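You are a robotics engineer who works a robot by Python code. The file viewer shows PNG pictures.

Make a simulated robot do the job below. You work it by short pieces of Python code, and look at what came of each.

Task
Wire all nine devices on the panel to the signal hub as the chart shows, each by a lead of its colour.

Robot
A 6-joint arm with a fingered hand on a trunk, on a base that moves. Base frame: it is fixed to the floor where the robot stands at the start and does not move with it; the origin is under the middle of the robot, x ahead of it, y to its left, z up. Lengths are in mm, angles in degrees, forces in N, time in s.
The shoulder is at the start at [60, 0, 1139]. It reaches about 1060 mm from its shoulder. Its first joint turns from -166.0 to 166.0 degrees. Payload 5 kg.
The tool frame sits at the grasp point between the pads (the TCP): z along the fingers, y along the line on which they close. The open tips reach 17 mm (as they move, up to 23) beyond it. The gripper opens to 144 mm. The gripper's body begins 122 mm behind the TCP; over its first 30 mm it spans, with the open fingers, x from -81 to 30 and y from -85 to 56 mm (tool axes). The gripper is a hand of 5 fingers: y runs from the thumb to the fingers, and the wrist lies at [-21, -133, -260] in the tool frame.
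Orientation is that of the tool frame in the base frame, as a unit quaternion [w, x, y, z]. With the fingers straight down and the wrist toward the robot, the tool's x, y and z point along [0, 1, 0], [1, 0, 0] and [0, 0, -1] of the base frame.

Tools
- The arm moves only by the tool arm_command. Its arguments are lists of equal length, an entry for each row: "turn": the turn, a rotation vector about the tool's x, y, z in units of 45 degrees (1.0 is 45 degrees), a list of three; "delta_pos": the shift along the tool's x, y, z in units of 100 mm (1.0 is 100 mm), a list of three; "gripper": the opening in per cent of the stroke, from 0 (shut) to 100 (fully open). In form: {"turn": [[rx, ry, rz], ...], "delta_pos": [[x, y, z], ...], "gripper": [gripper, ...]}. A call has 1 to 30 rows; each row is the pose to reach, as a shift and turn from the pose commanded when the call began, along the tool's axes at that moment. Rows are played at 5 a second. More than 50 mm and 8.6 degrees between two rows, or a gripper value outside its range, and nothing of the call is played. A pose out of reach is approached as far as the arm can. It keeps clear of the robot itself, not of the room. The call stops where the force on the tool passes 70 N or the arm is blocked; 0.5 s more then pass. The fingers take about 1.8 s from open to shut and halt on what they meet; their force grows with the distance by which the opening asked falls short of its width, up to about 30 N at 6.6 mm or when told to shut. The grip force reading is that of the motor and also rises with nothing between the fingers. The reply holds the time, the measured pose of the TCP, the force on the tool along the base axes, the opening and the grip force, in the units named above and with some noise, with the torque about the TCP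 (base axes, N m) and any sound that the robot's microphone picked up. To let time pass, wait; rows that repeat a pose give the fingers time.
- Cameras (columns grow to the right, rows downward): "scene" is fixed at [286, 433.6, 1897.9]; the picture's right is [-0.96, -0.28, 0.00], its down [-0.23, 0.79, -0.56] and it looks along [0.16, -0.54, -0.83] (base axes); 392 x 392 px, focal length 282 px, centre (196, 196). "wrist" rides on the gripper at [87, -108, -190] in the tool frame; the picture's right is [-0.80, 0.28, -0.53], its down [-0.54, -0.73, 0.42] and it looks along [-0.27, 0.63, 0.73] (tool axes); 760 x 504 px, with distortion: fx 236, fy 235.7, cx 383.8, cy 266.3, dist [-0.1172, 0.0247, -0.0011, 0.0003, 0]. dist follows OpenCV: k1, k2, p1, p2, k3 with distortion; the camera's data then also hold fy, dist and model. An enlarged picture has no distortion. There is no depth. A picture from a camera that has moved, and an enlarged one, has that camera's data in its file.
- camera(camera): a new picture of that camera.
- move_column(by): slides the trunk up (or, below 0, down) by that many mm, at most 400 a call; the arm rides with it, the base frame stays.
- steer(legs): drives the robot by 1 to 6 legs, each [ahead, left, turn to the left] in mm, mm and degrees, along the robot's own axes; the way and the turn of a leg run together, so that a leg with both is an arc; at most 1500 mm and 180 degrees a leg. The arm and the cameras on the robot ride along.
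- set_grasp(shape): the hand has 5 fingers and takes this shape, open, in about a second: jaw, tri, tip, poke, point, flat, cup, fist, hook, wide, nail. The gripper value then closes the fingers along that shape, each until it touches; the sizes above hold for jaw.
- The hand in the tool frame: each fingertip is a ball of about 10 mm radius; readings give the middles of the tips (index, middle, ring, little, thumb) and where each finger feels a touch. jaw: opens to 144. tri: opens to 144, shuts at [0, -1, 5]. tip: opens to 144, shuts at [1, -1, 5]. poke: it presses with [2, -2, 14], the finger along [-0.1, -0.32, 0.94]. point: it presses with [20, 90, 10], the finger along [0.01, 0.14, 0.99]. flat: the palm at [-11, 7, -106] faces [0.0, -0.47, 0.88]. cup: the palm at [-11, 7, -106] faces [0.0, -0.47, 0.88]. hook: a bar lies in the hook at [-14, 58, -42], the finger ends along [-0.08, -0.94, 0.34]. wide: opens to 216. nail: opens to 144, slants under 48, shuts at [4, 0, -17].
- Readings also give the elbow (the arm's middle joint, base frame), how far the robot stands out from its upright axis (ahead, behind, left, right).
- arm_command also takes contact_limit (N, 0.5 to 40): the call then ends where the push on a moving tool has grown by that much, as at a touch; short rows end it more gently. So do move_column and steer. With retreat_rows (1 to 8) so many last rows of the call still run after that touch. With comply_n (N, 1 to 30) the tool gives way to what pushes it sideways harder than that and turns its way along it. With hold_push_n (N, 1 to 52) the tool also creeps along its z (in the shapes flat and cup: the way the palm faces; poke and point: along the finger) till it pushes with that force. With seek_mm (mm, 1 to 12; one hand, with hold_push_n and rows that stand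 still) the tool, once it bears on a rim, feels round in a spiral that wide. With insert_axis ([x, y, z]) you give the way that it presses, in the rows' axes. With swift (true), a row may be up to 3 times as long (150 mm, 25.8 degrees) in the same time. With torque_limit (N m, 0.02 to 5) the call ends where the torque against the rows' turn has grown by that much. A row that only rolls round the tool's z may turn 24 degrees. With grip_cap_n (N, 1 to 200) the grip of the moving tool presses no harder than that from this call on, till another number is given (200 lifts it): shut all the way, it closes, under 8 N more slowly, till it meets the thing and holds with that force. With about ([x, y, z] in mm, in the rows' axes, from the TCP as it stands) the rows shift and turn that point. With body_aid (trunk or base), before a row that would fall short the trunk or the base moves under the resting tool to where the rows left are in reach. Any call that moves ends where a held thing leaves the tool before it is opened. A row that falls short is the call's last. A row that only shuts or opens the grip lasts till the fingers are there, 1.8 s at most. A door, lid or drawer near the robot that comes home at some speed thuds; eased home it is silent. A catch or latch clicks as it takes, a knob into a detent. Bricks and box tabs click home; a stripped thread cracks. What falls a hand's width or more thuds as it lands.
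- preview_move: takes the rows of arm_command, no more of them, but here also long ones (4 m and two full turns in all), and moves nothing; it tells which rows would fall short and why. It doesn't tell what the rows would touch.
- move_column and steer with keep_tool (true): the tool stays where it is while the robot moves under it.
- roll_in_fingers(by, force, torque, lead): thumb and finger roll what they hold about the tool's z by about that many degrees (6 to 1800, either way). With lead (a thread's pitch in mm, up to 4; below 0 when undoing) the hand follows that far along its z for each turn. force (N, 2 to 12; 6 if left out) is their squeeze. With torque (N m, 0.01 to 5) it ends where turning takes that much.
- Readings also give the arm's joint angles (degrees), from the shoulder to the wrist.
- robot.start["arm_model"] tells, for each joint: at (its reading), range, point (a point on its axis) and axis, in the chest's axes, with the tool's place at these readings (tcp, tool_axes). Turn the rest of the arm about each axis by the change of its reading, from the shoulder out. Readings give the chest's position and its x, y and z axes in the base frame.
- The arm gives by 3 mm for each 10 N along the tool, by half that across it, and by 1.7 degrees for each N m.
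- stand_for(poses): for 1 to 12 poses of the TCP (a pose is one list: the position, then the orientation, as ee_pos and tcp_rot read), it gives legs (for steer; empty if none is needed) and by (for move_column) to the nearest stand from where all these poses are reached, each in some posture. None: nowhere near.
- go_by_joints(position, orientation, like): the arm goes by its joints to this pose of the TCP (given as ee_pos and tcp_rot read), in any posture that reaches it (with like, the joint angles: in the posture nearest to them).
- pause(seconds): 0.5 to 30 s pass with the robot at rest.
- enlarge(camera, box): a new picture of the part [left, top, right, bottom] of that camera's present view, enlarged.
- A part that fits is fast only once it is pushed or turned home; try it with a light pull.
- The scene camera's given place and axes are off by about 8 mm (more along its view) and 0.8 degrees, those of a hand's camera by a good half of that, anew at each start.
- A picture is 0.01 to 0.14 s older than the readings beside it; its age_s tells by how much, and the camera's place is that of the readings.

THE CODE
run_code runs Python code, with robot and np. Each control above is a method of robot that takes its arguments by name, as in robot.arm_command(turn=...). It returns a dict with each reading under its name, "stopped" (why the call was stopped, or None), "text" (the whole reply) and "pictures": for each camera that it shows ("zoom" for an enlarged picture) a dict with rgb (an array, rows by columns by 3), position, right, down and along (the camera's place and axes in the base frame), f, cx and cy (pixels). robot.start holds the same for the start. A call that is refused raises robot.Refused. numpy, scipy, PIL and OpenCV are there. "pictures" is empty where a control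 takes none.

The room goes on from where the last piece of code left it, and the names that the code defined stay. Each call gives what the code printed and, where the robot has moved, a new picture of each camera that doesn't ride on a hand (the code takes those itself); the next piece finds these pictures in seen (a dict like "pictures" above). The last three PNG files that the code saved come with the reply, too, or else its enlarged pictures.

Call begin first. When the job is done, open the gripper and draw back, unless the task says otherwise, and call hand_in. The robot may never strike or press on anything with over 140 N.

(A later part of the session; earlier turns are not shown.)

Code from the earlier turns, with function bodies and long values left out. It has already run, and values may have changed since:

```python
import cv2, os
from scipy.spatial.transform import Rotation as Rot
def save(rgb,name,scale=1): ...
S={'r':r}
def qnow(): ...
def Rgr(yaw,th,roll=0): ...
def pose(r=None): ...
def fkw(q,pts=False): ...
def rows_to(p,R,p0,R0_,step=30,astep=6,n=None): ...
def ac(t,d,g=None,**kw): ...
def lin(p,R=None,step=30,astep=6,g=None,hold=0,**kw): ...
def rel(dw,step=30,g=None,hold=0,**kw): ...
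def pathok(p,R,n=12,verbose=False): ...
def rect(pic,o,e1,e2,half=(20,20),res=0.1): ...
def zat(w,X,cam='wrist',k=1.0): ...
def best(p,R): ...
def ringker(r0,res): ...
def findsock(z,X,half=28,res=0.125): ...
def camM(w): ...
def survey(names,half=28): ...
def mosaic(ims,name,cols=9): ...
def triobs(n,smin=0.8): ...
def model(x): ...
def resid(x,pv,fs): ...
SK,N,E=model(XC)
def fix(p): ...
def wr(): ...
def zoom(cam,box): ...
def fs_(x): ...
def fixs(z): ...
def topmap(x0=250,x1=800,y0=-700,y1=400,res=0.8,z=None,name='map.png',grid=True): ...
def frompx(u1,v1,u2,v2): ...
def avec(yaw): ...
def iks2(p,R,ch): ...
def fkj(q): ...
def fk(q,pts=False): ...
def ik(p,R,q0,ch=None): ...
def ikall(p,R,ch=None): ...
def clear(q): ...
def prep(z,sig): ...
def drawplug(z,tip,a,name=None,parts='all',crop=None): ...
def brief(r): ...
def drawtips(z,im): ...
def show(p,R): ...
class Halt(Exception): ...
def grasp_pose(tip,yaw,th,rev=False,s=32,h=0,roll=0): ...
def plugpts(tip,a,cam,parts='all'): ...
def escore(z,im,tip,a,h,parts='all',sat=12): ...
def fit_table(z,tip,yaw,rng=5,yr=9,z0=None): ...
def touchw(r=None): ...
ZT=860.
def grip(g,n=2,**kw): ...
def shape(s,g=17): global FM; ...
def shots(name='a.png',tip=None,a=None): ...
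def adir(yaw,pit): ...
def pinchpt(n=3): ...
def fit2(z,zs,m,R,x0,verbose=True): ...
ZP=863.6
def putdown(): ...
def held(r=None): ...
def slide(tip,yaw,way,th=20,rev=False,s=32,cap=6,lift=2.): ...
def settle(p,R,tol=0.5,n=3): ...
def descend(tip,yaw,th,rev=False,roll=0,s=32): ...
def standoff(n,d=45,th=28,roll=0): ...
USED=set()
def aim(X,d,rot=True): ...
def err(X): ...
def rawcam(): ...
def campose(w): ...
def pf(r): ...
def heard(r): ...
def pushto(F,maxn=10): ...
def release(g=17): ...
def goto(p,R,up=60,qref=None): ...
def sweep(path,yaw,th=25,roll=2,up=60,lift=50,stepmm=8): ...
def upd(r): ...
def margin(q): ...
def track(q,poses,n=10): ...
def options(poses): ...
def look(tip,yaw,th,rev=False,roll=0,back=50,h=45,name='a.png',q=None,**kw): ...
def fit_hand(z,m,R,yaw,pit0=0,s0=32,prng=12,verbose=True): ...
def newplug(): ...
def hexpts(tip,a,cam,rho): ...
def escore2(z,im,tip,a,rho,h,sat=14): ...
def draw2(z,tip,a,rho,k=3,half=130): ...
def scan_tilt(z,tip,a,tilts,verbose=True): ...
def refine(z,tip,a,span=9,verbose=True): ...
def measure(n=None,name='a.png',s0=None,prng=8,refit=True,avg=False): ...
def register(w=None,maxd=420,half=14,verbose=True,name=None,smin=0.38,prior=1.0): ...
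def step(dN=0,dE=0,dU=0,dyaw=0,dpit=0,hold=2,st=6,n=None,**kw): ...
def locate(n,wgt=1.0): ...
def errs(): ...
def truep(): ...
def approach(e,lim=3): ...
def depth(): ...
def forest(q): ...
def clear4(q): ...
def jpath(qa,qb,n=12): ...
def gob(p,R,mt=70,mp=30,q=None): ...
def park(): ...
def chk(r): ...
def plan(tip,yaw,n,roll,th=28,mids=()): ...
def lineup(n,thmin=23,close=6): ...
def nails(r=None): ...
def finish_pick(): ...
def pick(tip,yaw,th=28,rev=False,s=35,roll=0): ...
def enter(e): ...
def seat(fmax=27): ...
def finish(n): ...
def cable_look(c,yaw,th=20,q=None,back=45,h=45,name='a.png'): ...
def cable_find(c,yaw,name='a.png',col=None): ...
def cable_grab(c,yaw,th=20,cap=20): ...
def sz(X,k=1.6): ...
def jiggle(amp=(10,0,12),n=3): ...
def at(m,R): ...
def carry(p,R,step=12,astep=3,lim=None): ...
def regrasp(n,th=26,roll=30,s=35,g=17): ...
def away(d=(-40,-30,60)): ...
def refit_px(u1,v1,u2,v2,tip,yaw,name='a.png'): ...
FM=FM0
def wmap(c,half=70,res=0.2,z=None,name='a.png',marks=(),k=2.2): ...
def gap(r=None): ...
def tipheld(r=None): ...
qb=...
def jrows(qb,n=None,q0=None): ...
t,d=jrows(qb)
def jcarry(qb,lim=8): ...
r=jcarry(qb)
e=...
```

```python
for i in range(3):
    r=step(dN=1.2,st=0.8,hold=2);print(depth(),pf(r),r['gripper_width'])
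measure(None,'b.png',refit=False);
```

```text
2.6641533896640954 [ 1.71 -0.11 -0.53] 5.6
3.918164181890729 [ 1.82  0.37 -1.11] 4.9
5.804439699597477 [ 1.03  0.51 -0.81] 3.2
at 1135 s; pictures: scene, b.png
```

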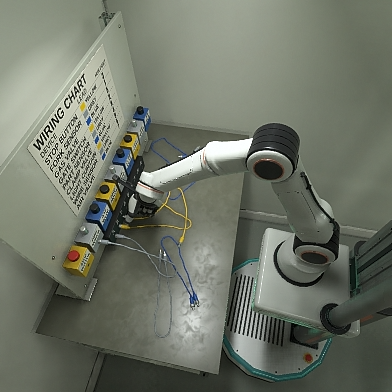

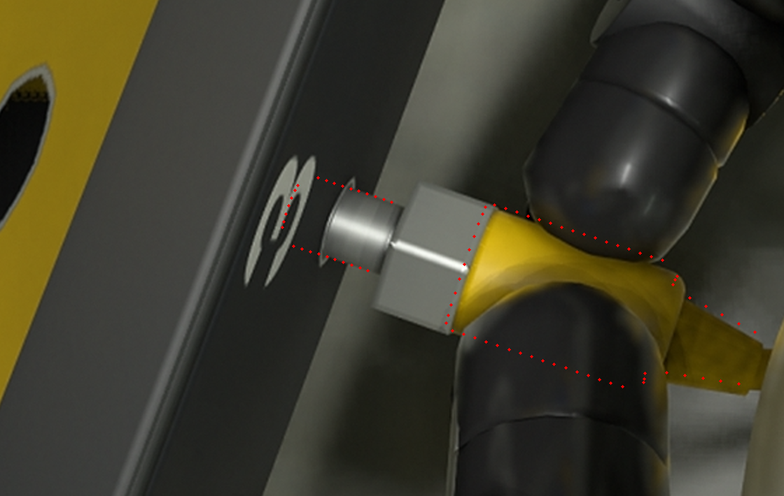

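```python
r=upd(robot.pause(seconds=0.6));brief(r);print(gap(),r['torque'])
```

```text
{'ee_pos': [704.5, -18.8, 920.0], 'contact_force': [0.7, 2.2, 0.2], 'mean force': [0.77, 1.42, 0.59], 'gripper_width': 3.3, 'gripper_force': 30.1, 'touch': [[3.8, 6.4, -9.0], None, None, None, [3.0, -6.7, -10.9]]} tips [5.1, 11.6, -15.0] [2.4, -15.3, -18.7] []
7.287176475406902 [0.0, 0.02, 0.04]
at 1136 s; pictures: scene
```

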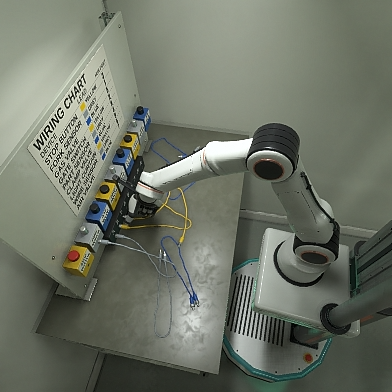

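```python
finish(3)
```

```text
6.2:4(-1,1) 7.5:6(-1,1) 9.0:10(-1,1) 9.2:11(-1,1) 10.4:14(-2,1) 13.8:10(-1,1)['heard: snap'] 13.9:11(-1,1) 14.0:13(-0,0) 14.2:17(-0,0) 15.6:18(-0,2) 15.7:20(-0,1)
pull [-2.48  3.04 -3.39] depth 15.5 re-pushed 16.0 rest 15.2
done 3 {1, 2, 3, 'fork'}
at 1165 s; pictures: scene, b.png
```

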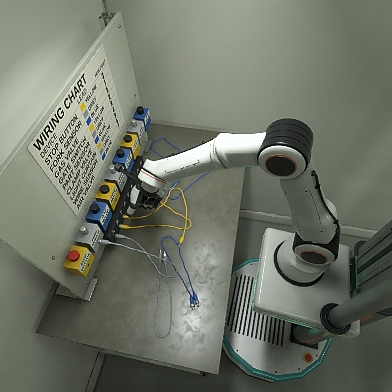

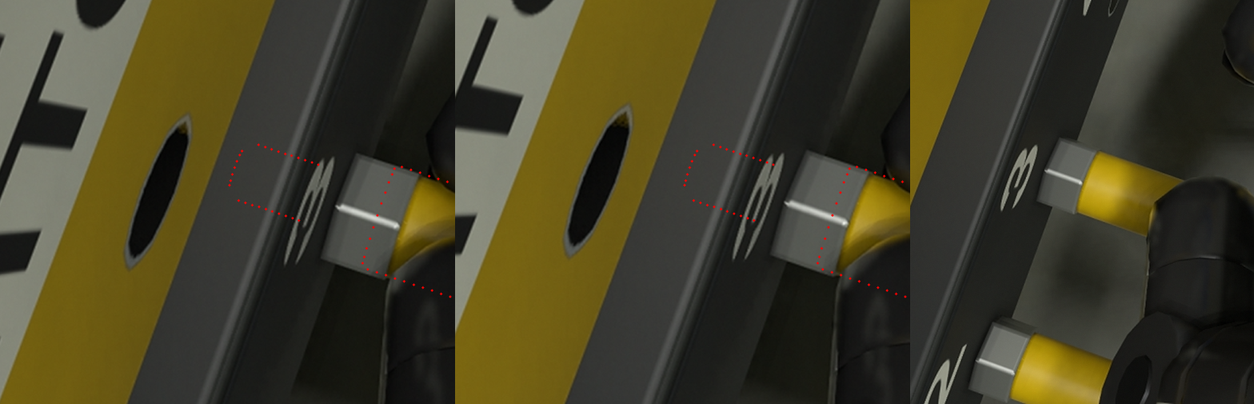

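```python
away();topmap(300,800,-560,300,0.7)
```

```text
at 1173 s; pictures: scene, map.png
```

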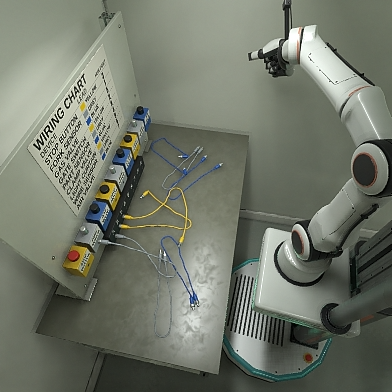

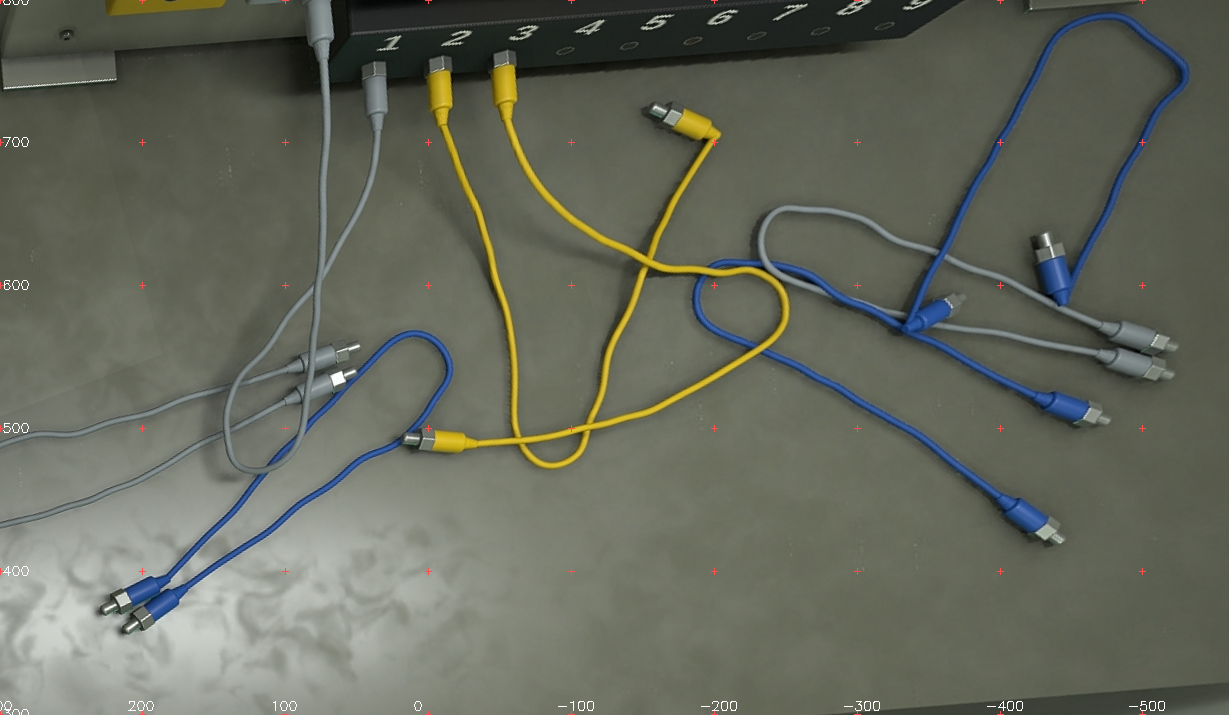

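```python
tip,yaw=frompx(401,439,476,443);print(tip,yaw)
mids=[(np.array([470,0,1020.]),Rgr(60,24)),(np.array([540,170,1075.]),Rgr(20,22))]
q=plan(tip,yaw,'stop',0,26,mids);print(q)
print(ikall(*standoff('stop',-11,20,0)),[clear(x) for x in ikall(*standoff('stop',-11,20,0))])
```

```text
[492.74  20.01 863.6 ] 86.94711748520756
[ 25.  20. 142. -61. -41.  74.] (np.float64(155.5), 100, 0, 4, [5, 13, 476], array([-35.,  31.,  87., -72.,  83., 126.]))
[  25.   20.  142.   98.   41. -127.] (np.float64(79.0), 54, 0, 11, [5, 13, 475], array([-35.,  31.,  87., -72.,  83., 126.]))
[  25.13   20.2   142.03   98.08   41.34 -127.17]
[array([-34.  ,  33.81,  81.42, 162.98, -88.73, -11.91]), array([-34.01,  33.82,  81.38, -69.16,  88.76, 115.93])] [(181, 12, 719), (181, 12, 719)]
at 1173 s; pictures: none, as the robot has not moved
```

```python
def jplan(tip,yaw,n,roll,th=26,up=(-10,0,130),thi=None,d=50):
    g=grasp_pose(tip,yaw,th,s=36);so=standoff(n,d,thi or th,roll);out=[]
    for q0 in ikall(*g):
        t=track(q0,[g,(g[0]+np.array(up),g[1])]);qa=ik(g[0]+np.array(up),g[1],t[5])[0]
        for qb in ikall(*so):
            t2_=track(qb,[so,standoff(n,-11,thi or th,roll)])
            P_=[fkw(qa+(qb-qa)*s) for s in np.linspace(0,1,7)]
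            print('from',np.round(q0),t[:4],'to',np.round(qb),t2_[:5],'dq',round(np.abs(qb-qa).max()),'clear',jpath(qa,qb,14))
            print('    ',[np.round(p+R@FM).astype(int).tolist()+[int(np.degrees(np.arctan2(*( R@np.array([np.cos(np.radians(th)),0,np.sin(np.radians(th))]))[1::-1])))] for p,R in P_])
            out.append((q0,qa,qb))
    return out
o=jplan(tip,yaw,'stop',0,thi=22)
```

```text
from [ 25.  20. 142. -61. -41.  74.] (np.float64(0.0), 4, 3, 39) to [-37.  25.  96. 160. -85.  -5.] (np.float64(0.0), 1, 3, 85, [181, 12, 708]) dq 255 clear [130 -30 475  25]
     [[481, -16, 1001, 86], [616, 49, 1114, 86], [717, 71, 1231, 81], [774, 56, 1298, 66], [785, 41, 1278, 37], [741, 83, 1175, 10], [627, 216, 1051, 4]]
from [ 25.  20. 142. -61. -41.  74.] (np.float64(0.0), 4, 3, 39) to [-37.  25.  96. -69.  85. 125.] (np.float64(0.0), 1, 47, 85, [181, 12, 708]) dq 126 clear [130 -11 475  -2]
     [[481, -16, 1001, 86], [575, -25, 1014, 73], [649, -13, 1032, 58], [695, 20, 1047, 44], [708, 71, 1056, 31], [686, 138, 1057, 17], [627, 216, 1051, 4]]
from [  25.   20.  142.   98.   41. -127.] (np.float64(0.0), 4, 3, 39) to [-37.  25.  96. 160. -85.  -5.] (np.float64(0.0), 1, 3, 85, [181, 12, 708]) dq 126 clear [130  -6 475  -9]
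     [[481, -16, 1001, 86], [576, -24, 1015, 72], [650, -12, 1034, 56], [695, 21, 1047, 40], [705, 73, 1053, 26], [681, 140, 1052, 13], [627, 216, 1051, 4]]
from [  25.   20.  142.   98.   41. -127.] (np.float64(0.0), 4, 3, 39) to [-37.  25.  96. -69.  85. 125.] (np.float64(0.0), 1, 47, 85, [181, 12, 708]) dq 212 clear [ 94  73 475 -16]
     [[481, -16, 1001, 86], [476, 65, 1007, 86], [464, 116, 1001, 78], [466, 141, 987, 69], [496, 152, 978, 51], [556, 168, 994, 23], [627, 216, 1051, 4]]
at 1173 s; pictures: none, as the robot has not moved
```

```python
from scipy.optimize import least_squares
def mid(q): 
    p,R=fkw(q);return p+R@FM
def wpath(qa,qb,via=(),n=24,w=None):
    P_=np.array([mid(qa)]+[np.array(v,float) for v in via]+[mid(qb)]);L=np.r_[0,np.cumsum(np.linalg.norm(np.diff(P_,axis=0),axis=1))];L/=L[-1]
    Q=[np.array(qa,float)]
    for i in range(1,n+1):
        s=i/n;m=np.array([np.interp(s,L,P_[:,k]) for k in range(3)]);sw=s if w is None else w(s);qw=qa[3:]+(qb[3:]-qa[3:])*sw
        o=least_squares(lambda x:mid(np.r_[x,qw])-m,Q[-1][:3]);Q.append(np.r_[o.x,qw])
    return np.array(Q)
def wshow(Q,th=26,every=4):
    a=np.array([np.cos(np.radians(th)),0,np.sin(np.radians(th))])
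    for q in Q[::every]:
        p,R=fkw(q);v=R@a
        print(np.round(q).astype(int),np.round(p+R@FM).astype(int),'yaw',int(np.degrees(np.arctan2(v[1],v[0]))),'pitch',int(np.degrees(np.arcsin(v[2]))),'roll',int(np.degrees(np.arcsin(-R[2,1]))),clear4(q),round(margin(q)))
    print('min',np.min([clear4(q) for q in Q],0),min(margin(q) for q in Q))
def wplay(Q,lim=5,maxrows=28):
    # resample so that rows are small, then play in chunks
    QQ=[Q[0]]
    for a,b in zip(Q[:-1],Q[1:]):
        pa,Ra=fkw(a);pb,Rb=fkw(b);k=int(np.ceil(max(np.linalg.norm(pb-pa)/14,np.degrees(np.linalg.norm(Rot.from_matrix(Ra.T@Rb).as_rotvec()))/4,np.abs(b-a).max()/5)))
        QQ+=[a+(b-a)*(j+1)/k for j in range(k)]
    i=1
    while i<len(QQ):
        pm,Rm=fkw(qnow());ch=QQ[i:i+maxrows];t=[];d=[]
        for q in ch:
            p,R=fkw(q);d.append(Rm.T@(p-pm)/100);t.append(np.degrees(Rot.from_matrix(Rm.T@R).as_rotvec())/45)
        kw={'contact_limit':lim} if lim else {}
        r=chk(ac(t+[t[-1]],d+[d[-1]],**kw));i+=len(ch)
        if np.abs(qnow()-ch[-1]).max()>12: raise Halt(f'posture off {qnow()} {ch[-1]}')
    print('q',qnow());return r
q0,qa,qb=o[1]
Q=wpath(qa,qb,[(520,60,1080),(570,190,1085)]);wshow(Q,every=3)
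```

```text
[ 26  -4 143 -94 -41 114] [ 481  -16 1001] yaw 86 pitch 0 roll 0 (130, 181, 475, 123) 4
[ 16 -13 148 -91 -25 115] [ 495   11 1029] yaw 78 pitch -2 roll -4 (159, 172, 537, 116) -1
[  5 -19 150 -88  -9 117] [ 508   37 1056] yaw 70 pitch -2 roll -7 (185, 163, 575, 101) -3
[ -6 -21 148 -85   6 118] [ 522   66 1080] yaw 63 pitch 0 roll -9 (208, 154, 604, 94) -1
[-17 -16 144 -82  22 120] [ 537  104 1082] yaw 56 pitch 0 roll -7 (211, 140, 592, 69) 3
[-27 -10 137 -79  38 121] [ 552  142 1083] yaw 48 pitch 0 roll -5 (213, 128, 598, 55) 10
[-35  -1 127 -76  54 122] [ 566  180 1085] yaw 37 pitch -1 roll -3 (215, 118, 622, 60) 20
[-38  11 113 -73  70 124] [ 594  201 1071] yaw 22 pitch -3 roll -2 (201, 98, 665, 47) 34
[-37  25  96 -69  85 125] [ 627  216 1051] yaw 4 pitch -3 roll 0 (181, 73, 707, 32) 47
min [130  73 475  32] -2.639627343563035
at 1173 s; pictures: none, as the robot has not moved
```

```python
g=grasp_pose(tip,yaw,26,s=36);qa=ik(g[0]+np.array([15,0,90]),g[1],q0)[0]
via=[(560,30,1040),(580,110,1100),(590,190,1095)]
Q=wpath(qa,qb,via);wshow(Q,every=3)
t2,y2=look(tip,yaw,26,q=q0)
```

```text
[ 24   6 140 -84 -38 102] [506 -16 961] yaw 86 pitch 0 roll 0 (90, 156, 473, 77) 7
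[ 15  -2 143 -82 -23 105] [528   3 994] yaw 78 pitch -3 roll -2 (124, 137, 529, 92) 4
[  5  -7 142 -81  -7 108] [ 551   22 1026] yaw 69 pitch -5 roll -4 (156, 120, 558, 90) 5
[ -4 -10 141 -79   8 111] [ 565   50 1055] yaw 61 pitch -4 roll -6 (184, 110, 589, 73) 6
[-14 -10 137 -77  24 114] [ 574   85 1081] yaw 53 pitch -2 roll -6 (210, 106, 602, 62) 10
[-24  -7 132 -75  39 116] [ 581  122 1099] yaw 44 pitch 0 roll -5 (229, 103, 604, 63) 15
[-32   0 123 -73  54 119] [ 587  165 1097] yaw 34 pitch -1 roll -2 (227, 101, 624, 57) 24
[-37  11 111 -71  70 122] [ 601  198 1082] yaw 21 pitch -2 roll -1 (212, 93, 662, 51) 36
[-37  25  96 -69  85 125] [ 627  216 1051] yaw 4 pitch -3 roll 0 (181, 73, 707, 32) 47
min [ 90  73 473  32] 4.345052394256896
look [492.74  20.01 863.6 ] 86.9 -> [495.35  23.05 863.6 ] 84.3 0.65 [ 32.6  13.4 139.7 -80.  -43.   90.7]
at 1178 s; pictures: scene, a.png
```

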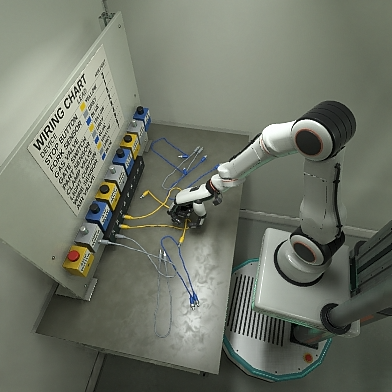

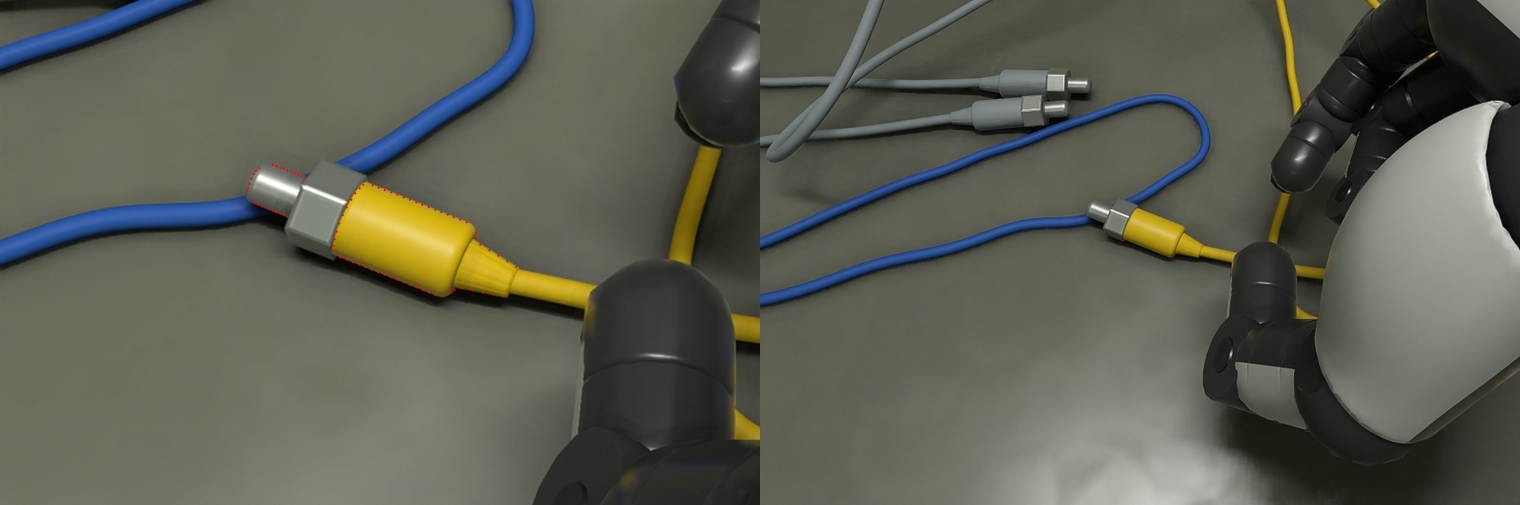

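```python
pick(t2,y2,26,s=36)
g=grasp_pose(t2,y2,26,s=36);p,R=pose();carry(g[0]+np.array([15,0,80]),R,step=8,lim=4)
brief(S['r']);w=wr();save(w['rgb'],'a.png')
```

```text
STOPPED: stopped in row 11: the force on the tool changed by as much as was asked; the commanded po
tips above table 11.9 xy err [ 0.79 -1.08] touch [[-2.6, 15.3, -7.2], None, None, None, None] [[507.7, -16.3, 860.5], None] [0.3, -0.3, 0.4]
down 11.7 1.37 [[-2.8, 15.9, -6.9], None, None, None, None]
{'ee_pos': [492.1, -7.9, 854.4], 'contact_force': [-1.3, 0.1, 4.8], 'mean force': [-0.69, 0.24, 3.43], 'gripper_width': 9.9, 'gripper_force': 5.8, 'touch': [[3.6, 5.3, -15.5], None, None, None, [-0.1, -13.7, -11.3]]} tips [5.3, 13.5, -15.9] [4.5, -17.7, -18.6] []
{'ee_pos': [491.9, -8.3, 863.9], 'contact_force': [0.3, -0.1, 1.0], 'mean force': [-0.03, 0.28, -0.32], 'gripper_width': 4.8, 'gripper_force': 13.2, 'touch': [[2.9, 6.2, -14.6], None, None, None, [2.8, -8.3, -15.7]]} tips [4.6, 11.6, -14.8] [3.1, -15.8, -17.3] []
{'ee_pos': [507.7, -7.8, 934.5], 'contact_force': [0.3, -0.2, -0.7], 'mean force': None, 'gripper_width': 5.3, 'gripper_force': 14.0, 'touch': [[3.1, 6.4, -13.2], None, None, None, [2.4, -7.8, -14.9]]} tips [4.6, 11.6, -14.8] [3.8, -16.2, -18.0] []
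at 1193 s; pictures: scene, a.png
```

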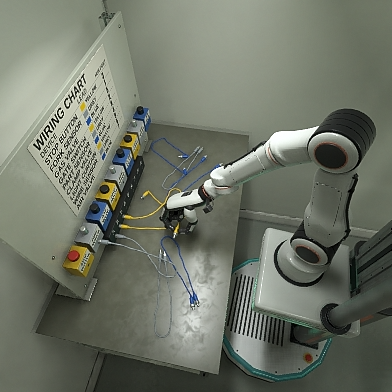

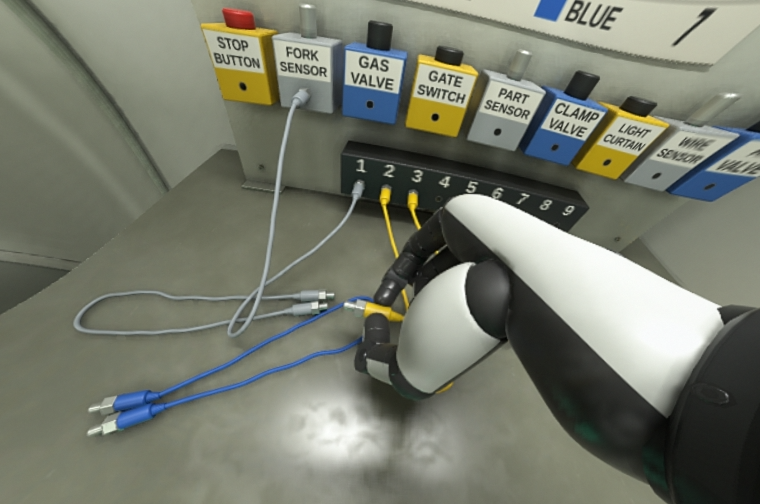

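```python
Q=wpath(qnow(),qb,via);print(min(margin(q) for q in Q))
wplay(Q[:14],lim=4);brief(S['r'])
save(sz(np.array([580,0,950.]),2.4),'a.png')
```

```text
3.4246792520687848
q [-17.7  -9.9 135.6 -74.1  29.6 112.8]
{'ee_pos': [577.6, 97.7, 1070.5], 'contact_force': [0.3, 0.7, -0.5], 'mean force': None, 'gripper_width': 5.9, 'gripper_force': 13.6, 'touch': [[3.7, 6.2, -14.1], None, None, None, [3.9, -8.4, -15.0]]} tips [4.5, 12.1, -14.6] [3.8, -16.2, -18.0] []
at 1202 s; pictures: scene, a.png
```

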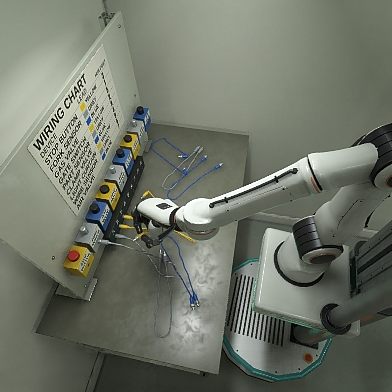

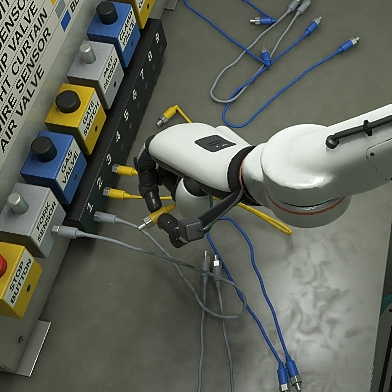

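```python
wplay(np.vstack([qnow()[None],Q[14:]]),lim=4);brief(S['r'])
e=lineup('stop',thmin=13)
save(sz(np.array([600,100,980.]),2.4),'b.png')
```

```text
q [-37.3  25.   95.5 -69.3  85.4 124.9]
{'ee_pos': [631.9, 216.6, 1032.9], 'contact_force': [0.0, -0.1, -0.6], 'mean force': None, 'gripper_width': 5.7, 'gripper_force': 13.5, 'touch': [[4.2, 5.0, -14.0], None, None, None, [4.0, -8.1, -15.1]]} tips [4.5, 12.1, -14.6] [3.8, -16.2, -18.0] []
tilt scan -11:0.49 -8:0.52 -6:0.53 -3:0.57 -1:0.56 2:0.53 5:0.51
tip tool [32.92 -3.31  3.73] lean 24.3 skew -4.2 s 34.3 grip 5.7 13.7
register ['stop'] shift [ 0.77 -1.16 -0.06] sd [0.54 0.58 0.87] res 0.01
tip-socket (in,right,up,yaw,pitch) [-47.72  -2.42  -3.07  -4.13  -2.49]
register ['stop'] shift [ 0.58 -1.36 -0.05] sd [0.51 0.58 0.88] res 0.0
rel change [ 0.94 -1.01 -2.52]
tip-socket (in,right,up,yaw,pitch) [-28.45  -0.35   1.33  -0.54   1.12]
tilt scan -7:0.49 -4:0.52 -2:0.52 1:0.56 4:0.55 6:0.51 9:0.49
tip tool [33.   -3.39  3.63] lean 24.1 skew -4.3 s 34.3 grip 5.7 13.5
tip-socket (in,right,up,yaw,pitch) [-5.97 -0.13  0.13 -0.71  1.37]
lean 25.5 (179, 28, 720)
at 1215 s; pictures: scene, a.png, b.png
```

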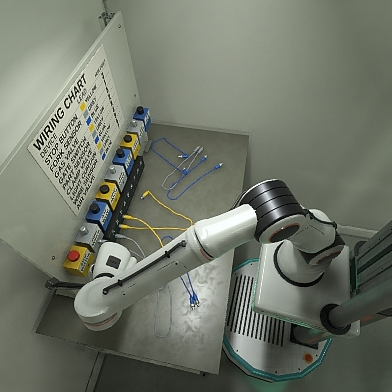

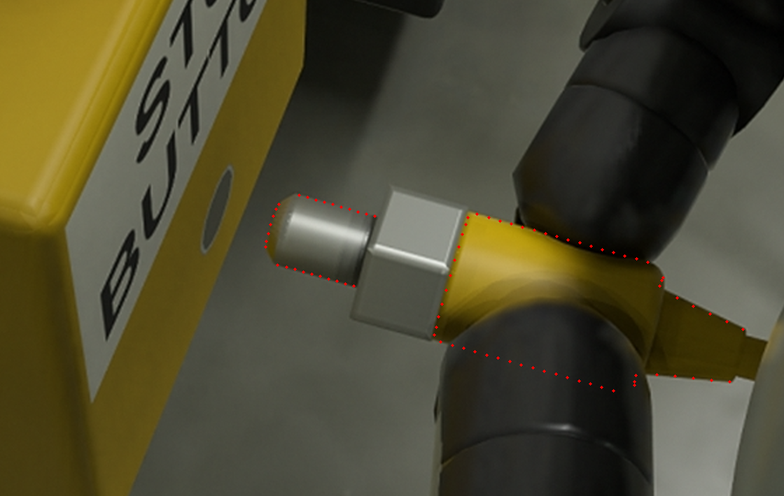

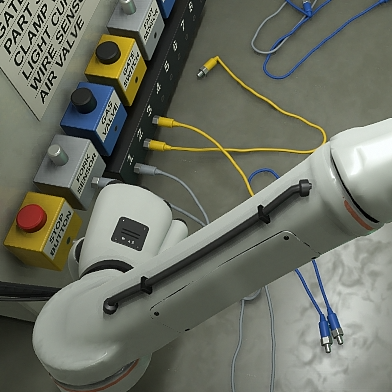

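```python
enter(e);finish('stop')
```

```text
STOPPED: stopped in row 13: the force on the tool changed by as much as was asked; the commanded po
depth 1.5 force [ 3.55 -0.01 -0.96] 5.1 30.1
Traceback (most recent call last):
  File "code141", line 1, in <module>
    enter(e);finish('stop')
    ~~~~~^^^
  File "code82", line 5, in enter
    measure(None,'b.png',refit=False);raise Halt('not entered')
                                      ^^^^^^^^^^^^^^^^^^^^^^^^^
Halt: not entered
at 1219 s; pictures: scene, b.png
```

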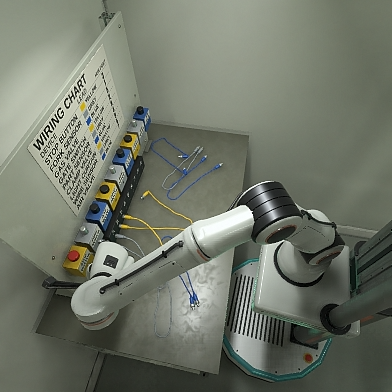

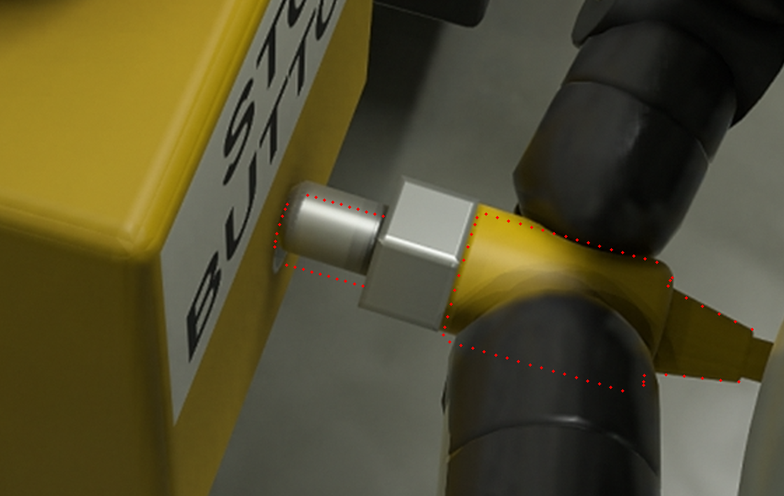

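```python
chk(step(-6,0,0,st=2));measure(None,'a.png',prng=12);locate('stop');e=errs();print(S['off'],SK['stop'])
```

```text
tilt scan -6:0.48 -4:0.52 -1:0.52 1:0.57 4:0.54 7:0.53 9:0.50
tip tool [33.53 -0.81  3.6 ] lean 23.6 skew 0.1 s 34.6 grip 5.5 13.5
register: none
tip-socket (in,right,up,yaw,pitch) [-4.19  2.44  0.35  3.62  1.9 ]
[ 0.48 -1.04 -0.25] [ 711.37  222.89 1045.22]
at 1221 s; pictures: scene, a.png
```

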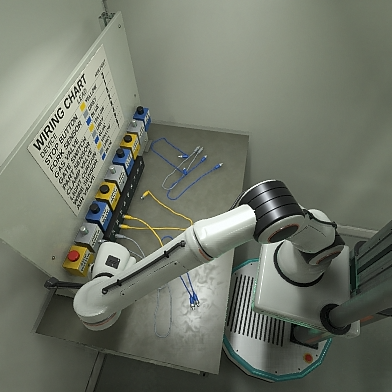

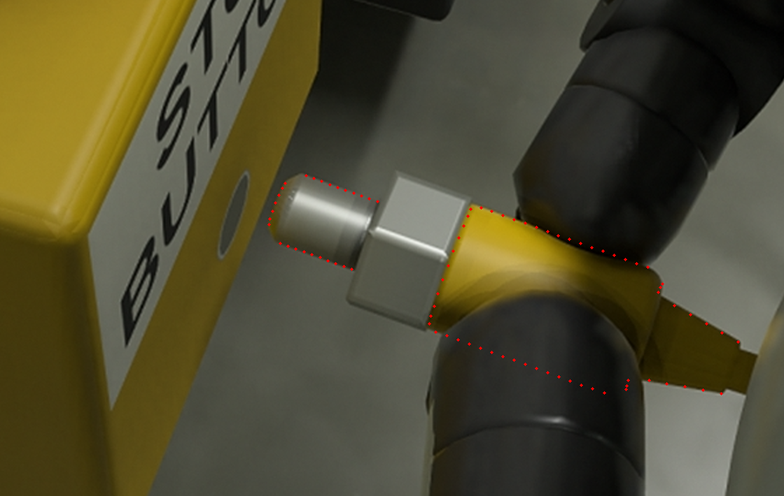

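```python
def ray(n,half=14):
    upd(robot.pause(seconds=0.5));w=wr();X=SK[n]+S['off'];z=zat(w,X);P,s_,r0,im=findsock(z,X,half);d=P-w['position'];d/=np.linalg.norm(d)
    return w['position'].copy(),d,s_,truep()-campose(w)[0],im
rays=[];p_start=pose()[0];chk(step(-22,0,0));rays.append(ray('stop'))
for k in range(3):
    chk(step(-40,0,0,st=10,contact_limit=4));rays.append(ray('stop'));register()
for o_,d_,s_,dp_,im in rays: print(o_,d_,round(s_,2),dp_,np.cross(SK['stop']-o_,d_))
A=sum(np.eye(3)-np.outer(d,d) for o_,d,_,_,_ in rays);b=sum((np.eye(3)-np.outer(d,d))@(o_+dp) for o_,d,_,dp,_ in rays);X=np.linalg.solve(A,b);print(X,X-SK['stop'],[np.linalg.norm(np.cross(X-o_-dp,d)).round(2) for o_,d,_,dp,_ in rays])
mosaic([cv2.resize(r[4],(200,200)) for r in rays],'a.png')
```

```text
register ['stop', 'gas'] shift [ 0.43 -0.49 -0.1 ] sd [0.47 0.24 0.58] res 0.01
register ['stop', 'gas'] shift [-0.46 -0.22 -0.73] sd [0.51 0.28 0.57] res 0.01
register ['stop', 'gas'] shift [0.23 0.4  0.15] sd [0.54 0.33 0.56] res 0.02
[ 644.78  319.04 1236.15] [ 0.29 -0.43 -0.85] 0.41 [ 0.46  0.57 -0.3 ] [ 0.05  0.67 -0.32]
[ 606.46  315.84 1237.76] [ 0.44 -0.39 -0.81] 0.72 [ 0.37  0.51 -0.39] [-0.34 -0.26 -0.06]
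[ 565.26  313.43 1236.96] [ 0.56 -0.35 -0.75] 0.85 [0.45 0.14 0.13] [ 0.21  1.05 -0.33]
[ 525.98  310.23 1236.76] [ 0.66 -0.31 -0.68] 0.95 [-0.11 -0.61 -0.74] [ 0.31 -0.3   0.44]
[ 711.56  222.92 1044.46] [ 0.19  0.03 -0.77] [np.float64(0.43), np.float64(0.62), np.float64(0.4), np.float64(0.19)]
at 1231 s; pictures: scene, a.png
```

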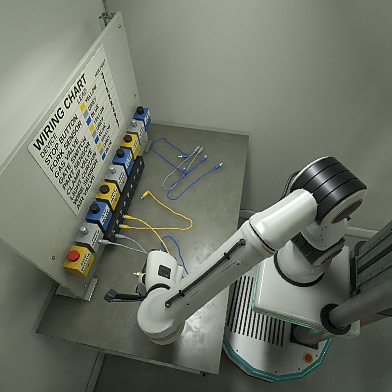

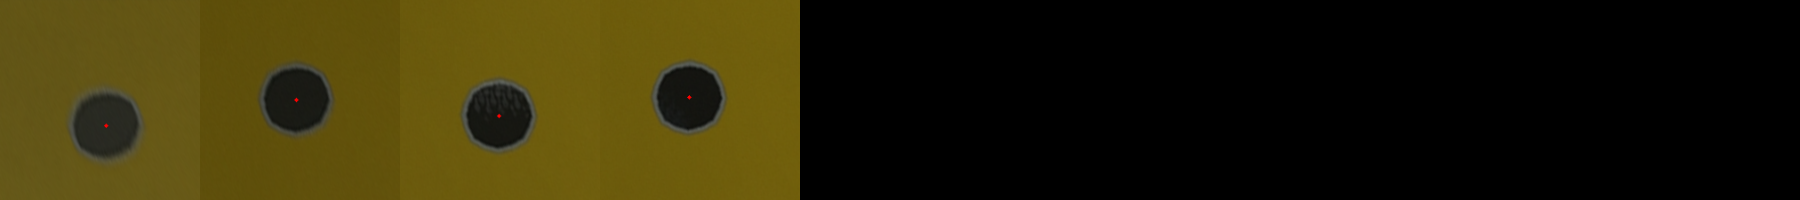

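```python
S['off']=X-SK['stop']
chk(step(100,0,0,st=10,contact_limit=4))
e=lineup('stop',thmin=13)
def raydir():
    w=wr();v=pose()[0]+pose()[1]@S['th']-w['position'];v=v-N*(v@N);v/=np.linalg.norm(v);return np.array([v@E,v[2]])
def probe(e,u,lim=2.2):
    "aim u mm farther along the camera's line of sight"
    v=raydir();e2=e.copy();e2[1:3]-=v*u;d=approach(e2,lim);measure(None,'b.png',refit=False);return d
d=probe(e,1.5)
```

```text
tilt scan -6:0.50 -4:0.53 -1:0.54 2:0.57 5:0.56 7:0.53 10:0.51
tip tool [33.21 -2.47  3.55] lean 23.2 skew -2.9 s 34.2 grip 4.8 13.6
register ['stop'] shift [ 0.45 -0.93 -0.17] sd [0.55 0.57 0.87] res 0.01
tip-socket (in,right,up,yaw,pitch) [-46.35   0.89  -0.09   0.67   2.29]
register ['stop'] shift [ 0.45 -0.89 -0.21] sd [0.5  0.58 0.89] res 0.0
rel change [-0.37 -0.15 -0.9 ]
tip-socket (in,right,up,yaw,pitch) [-27.85   0.03   0.55   0.23   1.19]
tilt scan -8:0.47 -5:0.51 -2:0.51 0:0.55 3:0.54 6:0.54 8:0.50
tip tool [33.71 -2.02  3.19] lean 22.5 skew -1.9 s 34.6 grip 5.4 13.5
tip-socket (in,right,up,yaw,pitch) [-5.71  0.48  0.52  1.2   1.83]
lean 24.3 (179, 28, 720)
STOPPED: stopped in row 14: the force on the tool changed by as much as was asked; the commanded po
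depth 3.3 force [ 0.16 -0.42 -0.43] 5.3 13.8
at 1245 s; pictures: scene, a.png, b.png
```

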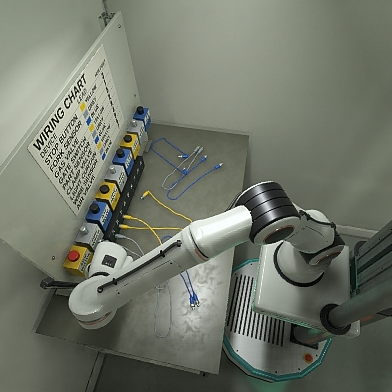

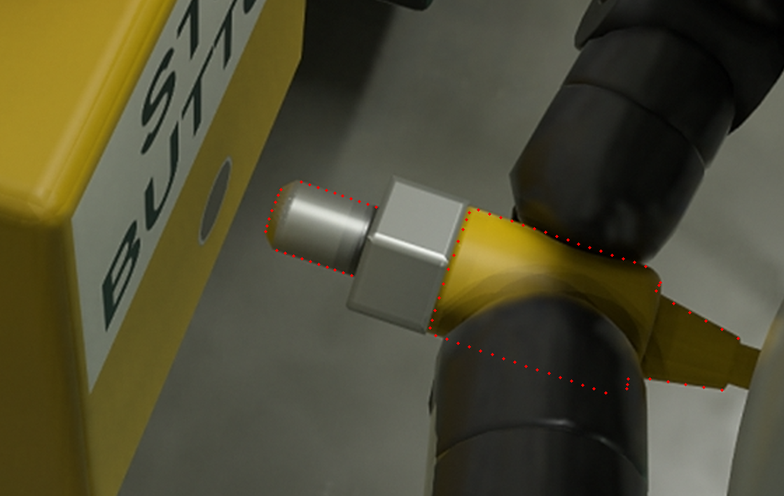

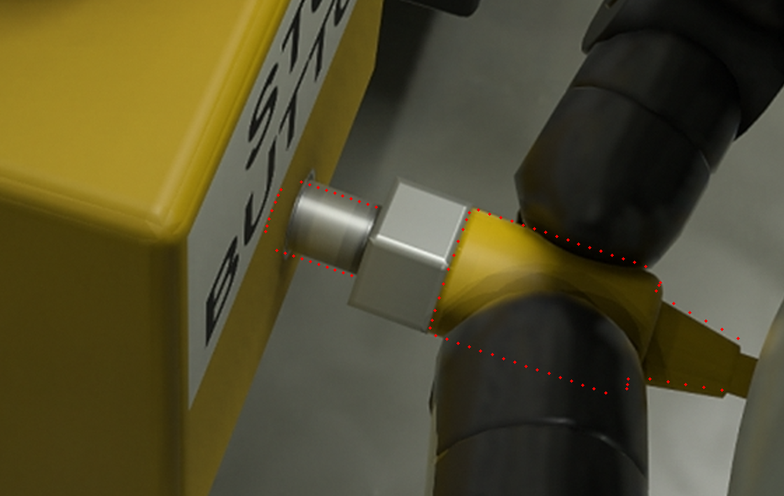

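```python
finish('stop')
```

```text
5.5:3(0,-0) 7.1:5(1,-0) 8.5:8(-0,-0) 9.8:12(1,-0) 12.0:10(1,-0) 13.0:11(1,0)['heard: snap'] 13.0:12(2,-0) 13.6:16(2,0) 15.2:16(0,1) 15.3:17(1,2) 16.2:20(2,2)
pull [-3.94 -0.28  0.21] depth 13.0 re-pushed 15.7 rest 15.1
done stop {1, 2, 3, 'fork', 'stop'}
at 1278 s; pictures: scene, b.png
```

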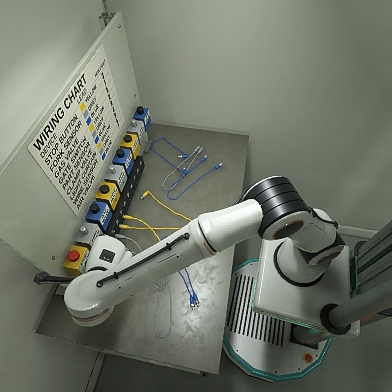

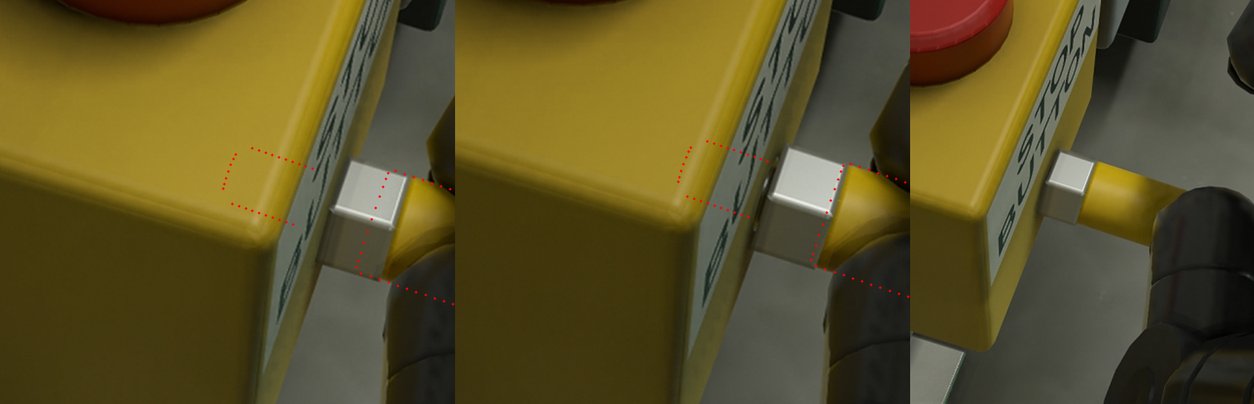

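```python
away((-50,0,70));topmap(300,800,-560,400,0.75)
```

```text
at 1288 s; pictures: scene, map.png
```

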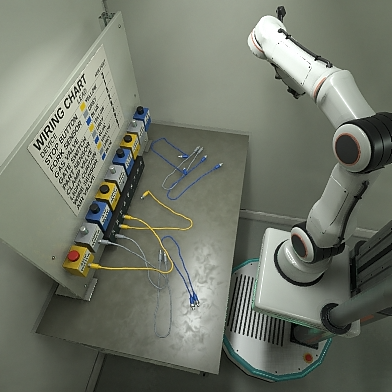

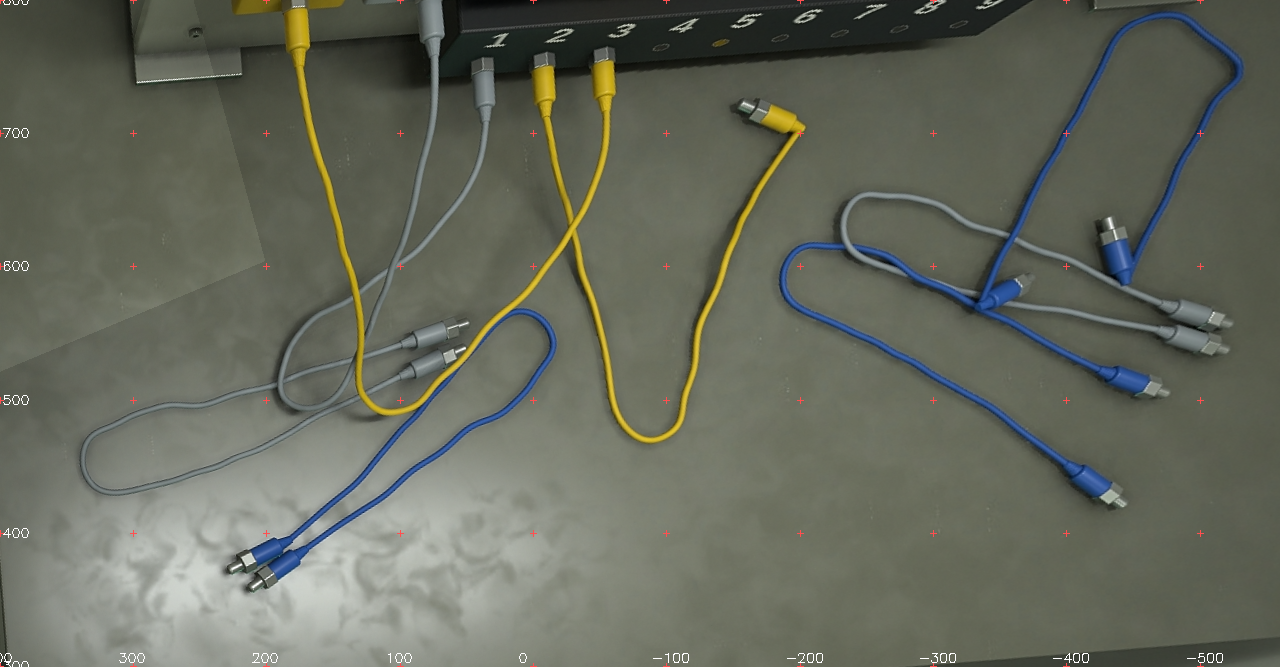

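```python
print(S['r']['trunk travel left (down, up)'],S['r']['chest position'])
U0=set(USED)
for n in range(4,10):
    for roll in (30,38,45):
        so=standoff(n,-11,26,roll);qs=ikall(*so)
        if not qs: print(n,roll,'none');continue
        q=max(qs,key=margin);row=[]
        for dv in ['gas','gate','part','clamp','light','wire','air']:
            USED.clear();USED.add(dv);row.append(f"{dv}:{clear4(q)[3]}")
        USED.clear();USED.add(n-1);row.append(f"left:{clear4(q)[3]}")
        print(n,roll,clear(q)[:2],' '.join(row),round(margin(q)))
USED.clear();USED.update(U0)
```

```text
[-548.0, 42.0] [0.4, -0.2, 1140.5]
4 30 (55, 13) gas:77 gate:0 part:12 clamp:45 light:109 wire:186 air:266 left:18 41
4 38 (49, 13) gas:90 gate:11 part:3 clamp:43 light:108 wire:183 air:261 left:20 43
4 45 (43, 13) gas:97 gate:22 part:-2 clamp:44 light:108 wire:182 air:260 left:22 45
5 30 (55, 13) gas:118 gate:38 part:-7 clamp:14 light:73 wire:146 air:225 left:18 43
5 38 (49, 13) gas:129 gate:50 part:-13 clamp:17 light:75 wire:144 air:221 left:20 46
5 45 (43, 13) gas:133 gate:62 part:-10 clamp:10 light:73 wire:143 air:220 left:22 48
6 30 (55, 13) gas:159 gate:79 part:2 clamp:11 light:43 wire:107 air:184 left:18 46
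6 38 (49, 13) gas:167 gate:92 part:13 clamp:2 light:42 wire:107 air:181 left:20 49
6 45 (43, 13) gas:171 gate:98 part:23 clamp:-1 light:42 wire:106 air:180 left:22 52
7 30 (55, 13) gas:198 gate:120 part:40 clamp:-8 light:13 wire:71 air:144 left:18 50
7 38 (49, 13) gas:207 gate:131 part:52 clamp:-13 light:16 wire:73 air:142 left:20 53
7 45 (43, 13) gas:211 gate:135 part:64 clamp:-9 light:9 wire:71 air:141 left:22 56
8 30 (55, 13) gas:238 gate:161 part:81 clamp:3 light:10 wire:41 air:105 left:18 54
8 38 (49, 13) gas:247 gate:169 part:93 clamp:14 light:2 wire:40 air:105 left:20 58
8 45 (43, 13) gas:252 gate:173 part:100 clamp:25 light:-1 wire:41 air:104 left:22 62
9 30 (55, 13) gas:278 gate:200 part:122 clamp:42 light:-9 wire:12 air:70 left:18 59
9 38 (49, 13) gas:288 gate:209 part:133 clamp:54 light:-13 wire:15 air:72 left:20 63
9 45 (43, 13) gas:293 gate:213 part:136 clamp:66 light:-8 wire:7 air:69 left:22 68
at 1288 s; pictures: none, as the robot has not moved
```

```python
shape('tip',0)
sweep([(672,-210),(640,-160),(585,-115)],10,th=25)
grip(17);chk(rel([-30,0,20],step=15,hold=2))
w=wmap(np.array([630,-140.]),100,0.28,k=3)
```

```text
STOPPED: stopped in row 8: the force on the tool changed by as much as was asked; the commanded pos
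down at 13.2 None
[638.8, -161.6, 879.8] [0.0, 0.4, 0.7]
[584.2, -115.8, 878.5] [0.3, -0.5, -0.8]
at 1314 s; pictures: scene, a.png
```

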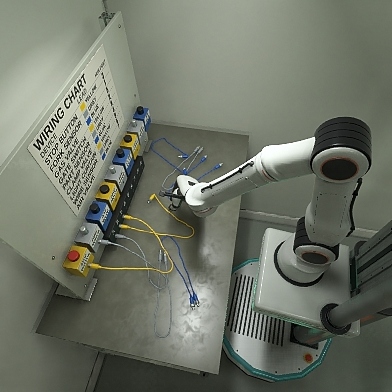

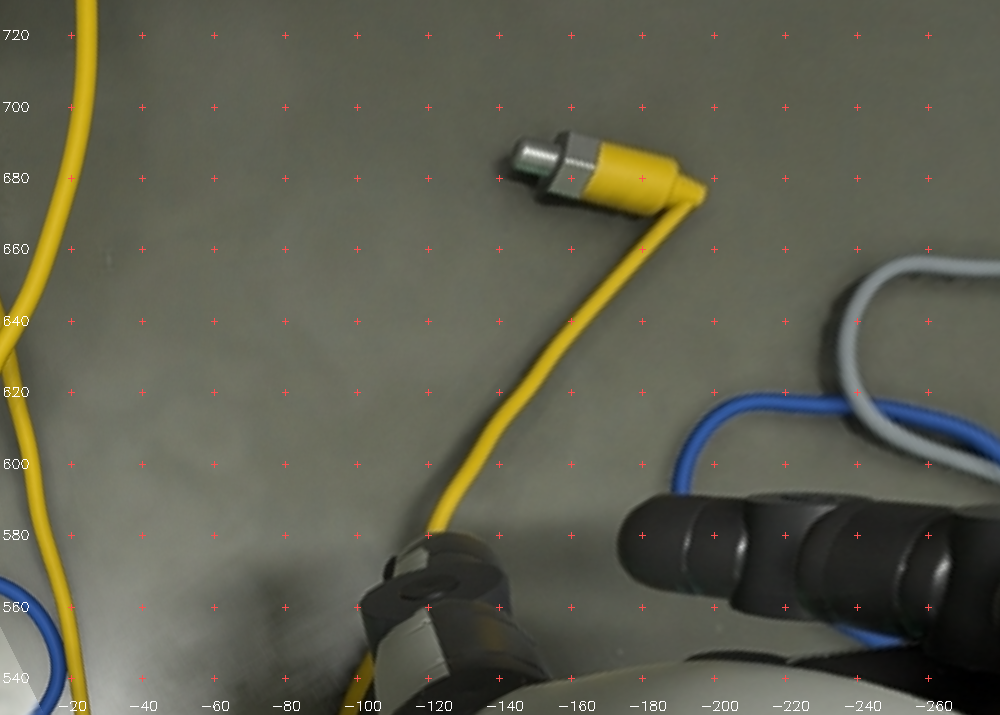

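```python
def held(r=None):
    r=r or S['r'];t=r.get('touch');return bool(t) and t[0] is not None and t[4] is not None and gap(r)>5
tip=np.array([686,-143,ZP]);w=wr();z=zat(w,tip-avec(80)*27);t2,y2,s_=fit_table(z,tip,80);print(t2,y2,s_)
for th in (15,22):
  for hy in (y2,65):
    g=grasp_pose(t2-avec(y2)*27,hy,th,s=0,roll=2);R=Rgr(hy-35,th,2)
    print('th',th,hy);options([g,(np.array([635,-130,ZT+16])-R@FM,R)])
```

```text
[ 685.54 -142.31  863.6 ] 76.5128305363155 0.5864562275123821
th 15 76.5128305363155
[ 26.  34. 105.  63.  24. -75.] (np.float64(116.1), 44, 0, 3, [20, 2, 363], array([  18.,   23.,  122.,  164.,    3., -163.]))
[  26.   34.  105. -105.  -24.  117.] (np.float64(0.0), 62, 24, 3, [22, 2, 363], array([ 13.,  23., 123.,  77., -11., -33.]))
th 15 65
[ 23.  31. 109.  73.  13. -68.] (np.float64(0.0), 93, 24, 2, [22, 9, 365], array([  9.,  23., 123.,  98., -21., -36.]))
[  23.   31.  109. -101.  -13.  118.] (np.float64(13.7), 80, 0, 2, [22, 9, 365], array([  9.,  23., 123., -93.,  21., 133.]))
th 22 76.5128305363155
[ 29.  36. 104.  66.  32. -80.] (np.float64(79.6), 20, 0, 10, [18, 5, 352], array([  17.,   23.,  126.,  164.,   11., -154.]))
[ 29.  36. 104. -98. -32. 116.] (np.float64(0.0), 22, 21, 10, [22, 5, 352], array([ 16.,  23., 126.,  20., -11.,  24.]))
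th 22 65
[ 26.  33. 109.  82.  21. -80.] (np.float64(177.8), 22, 0, 9, [12, 13, 355], array([  15.,   22.,  129.,  164.,   16., -172.]))
[ 26.  33. 109. -87. -21. 110.] (np.float64(0.0), 24, 20, 9, [22, 13, 355], array([ 12.,  22., 127.,  65., -18.,  -3.]))
at 1314 s; pictures: 2142_zoom.png
```

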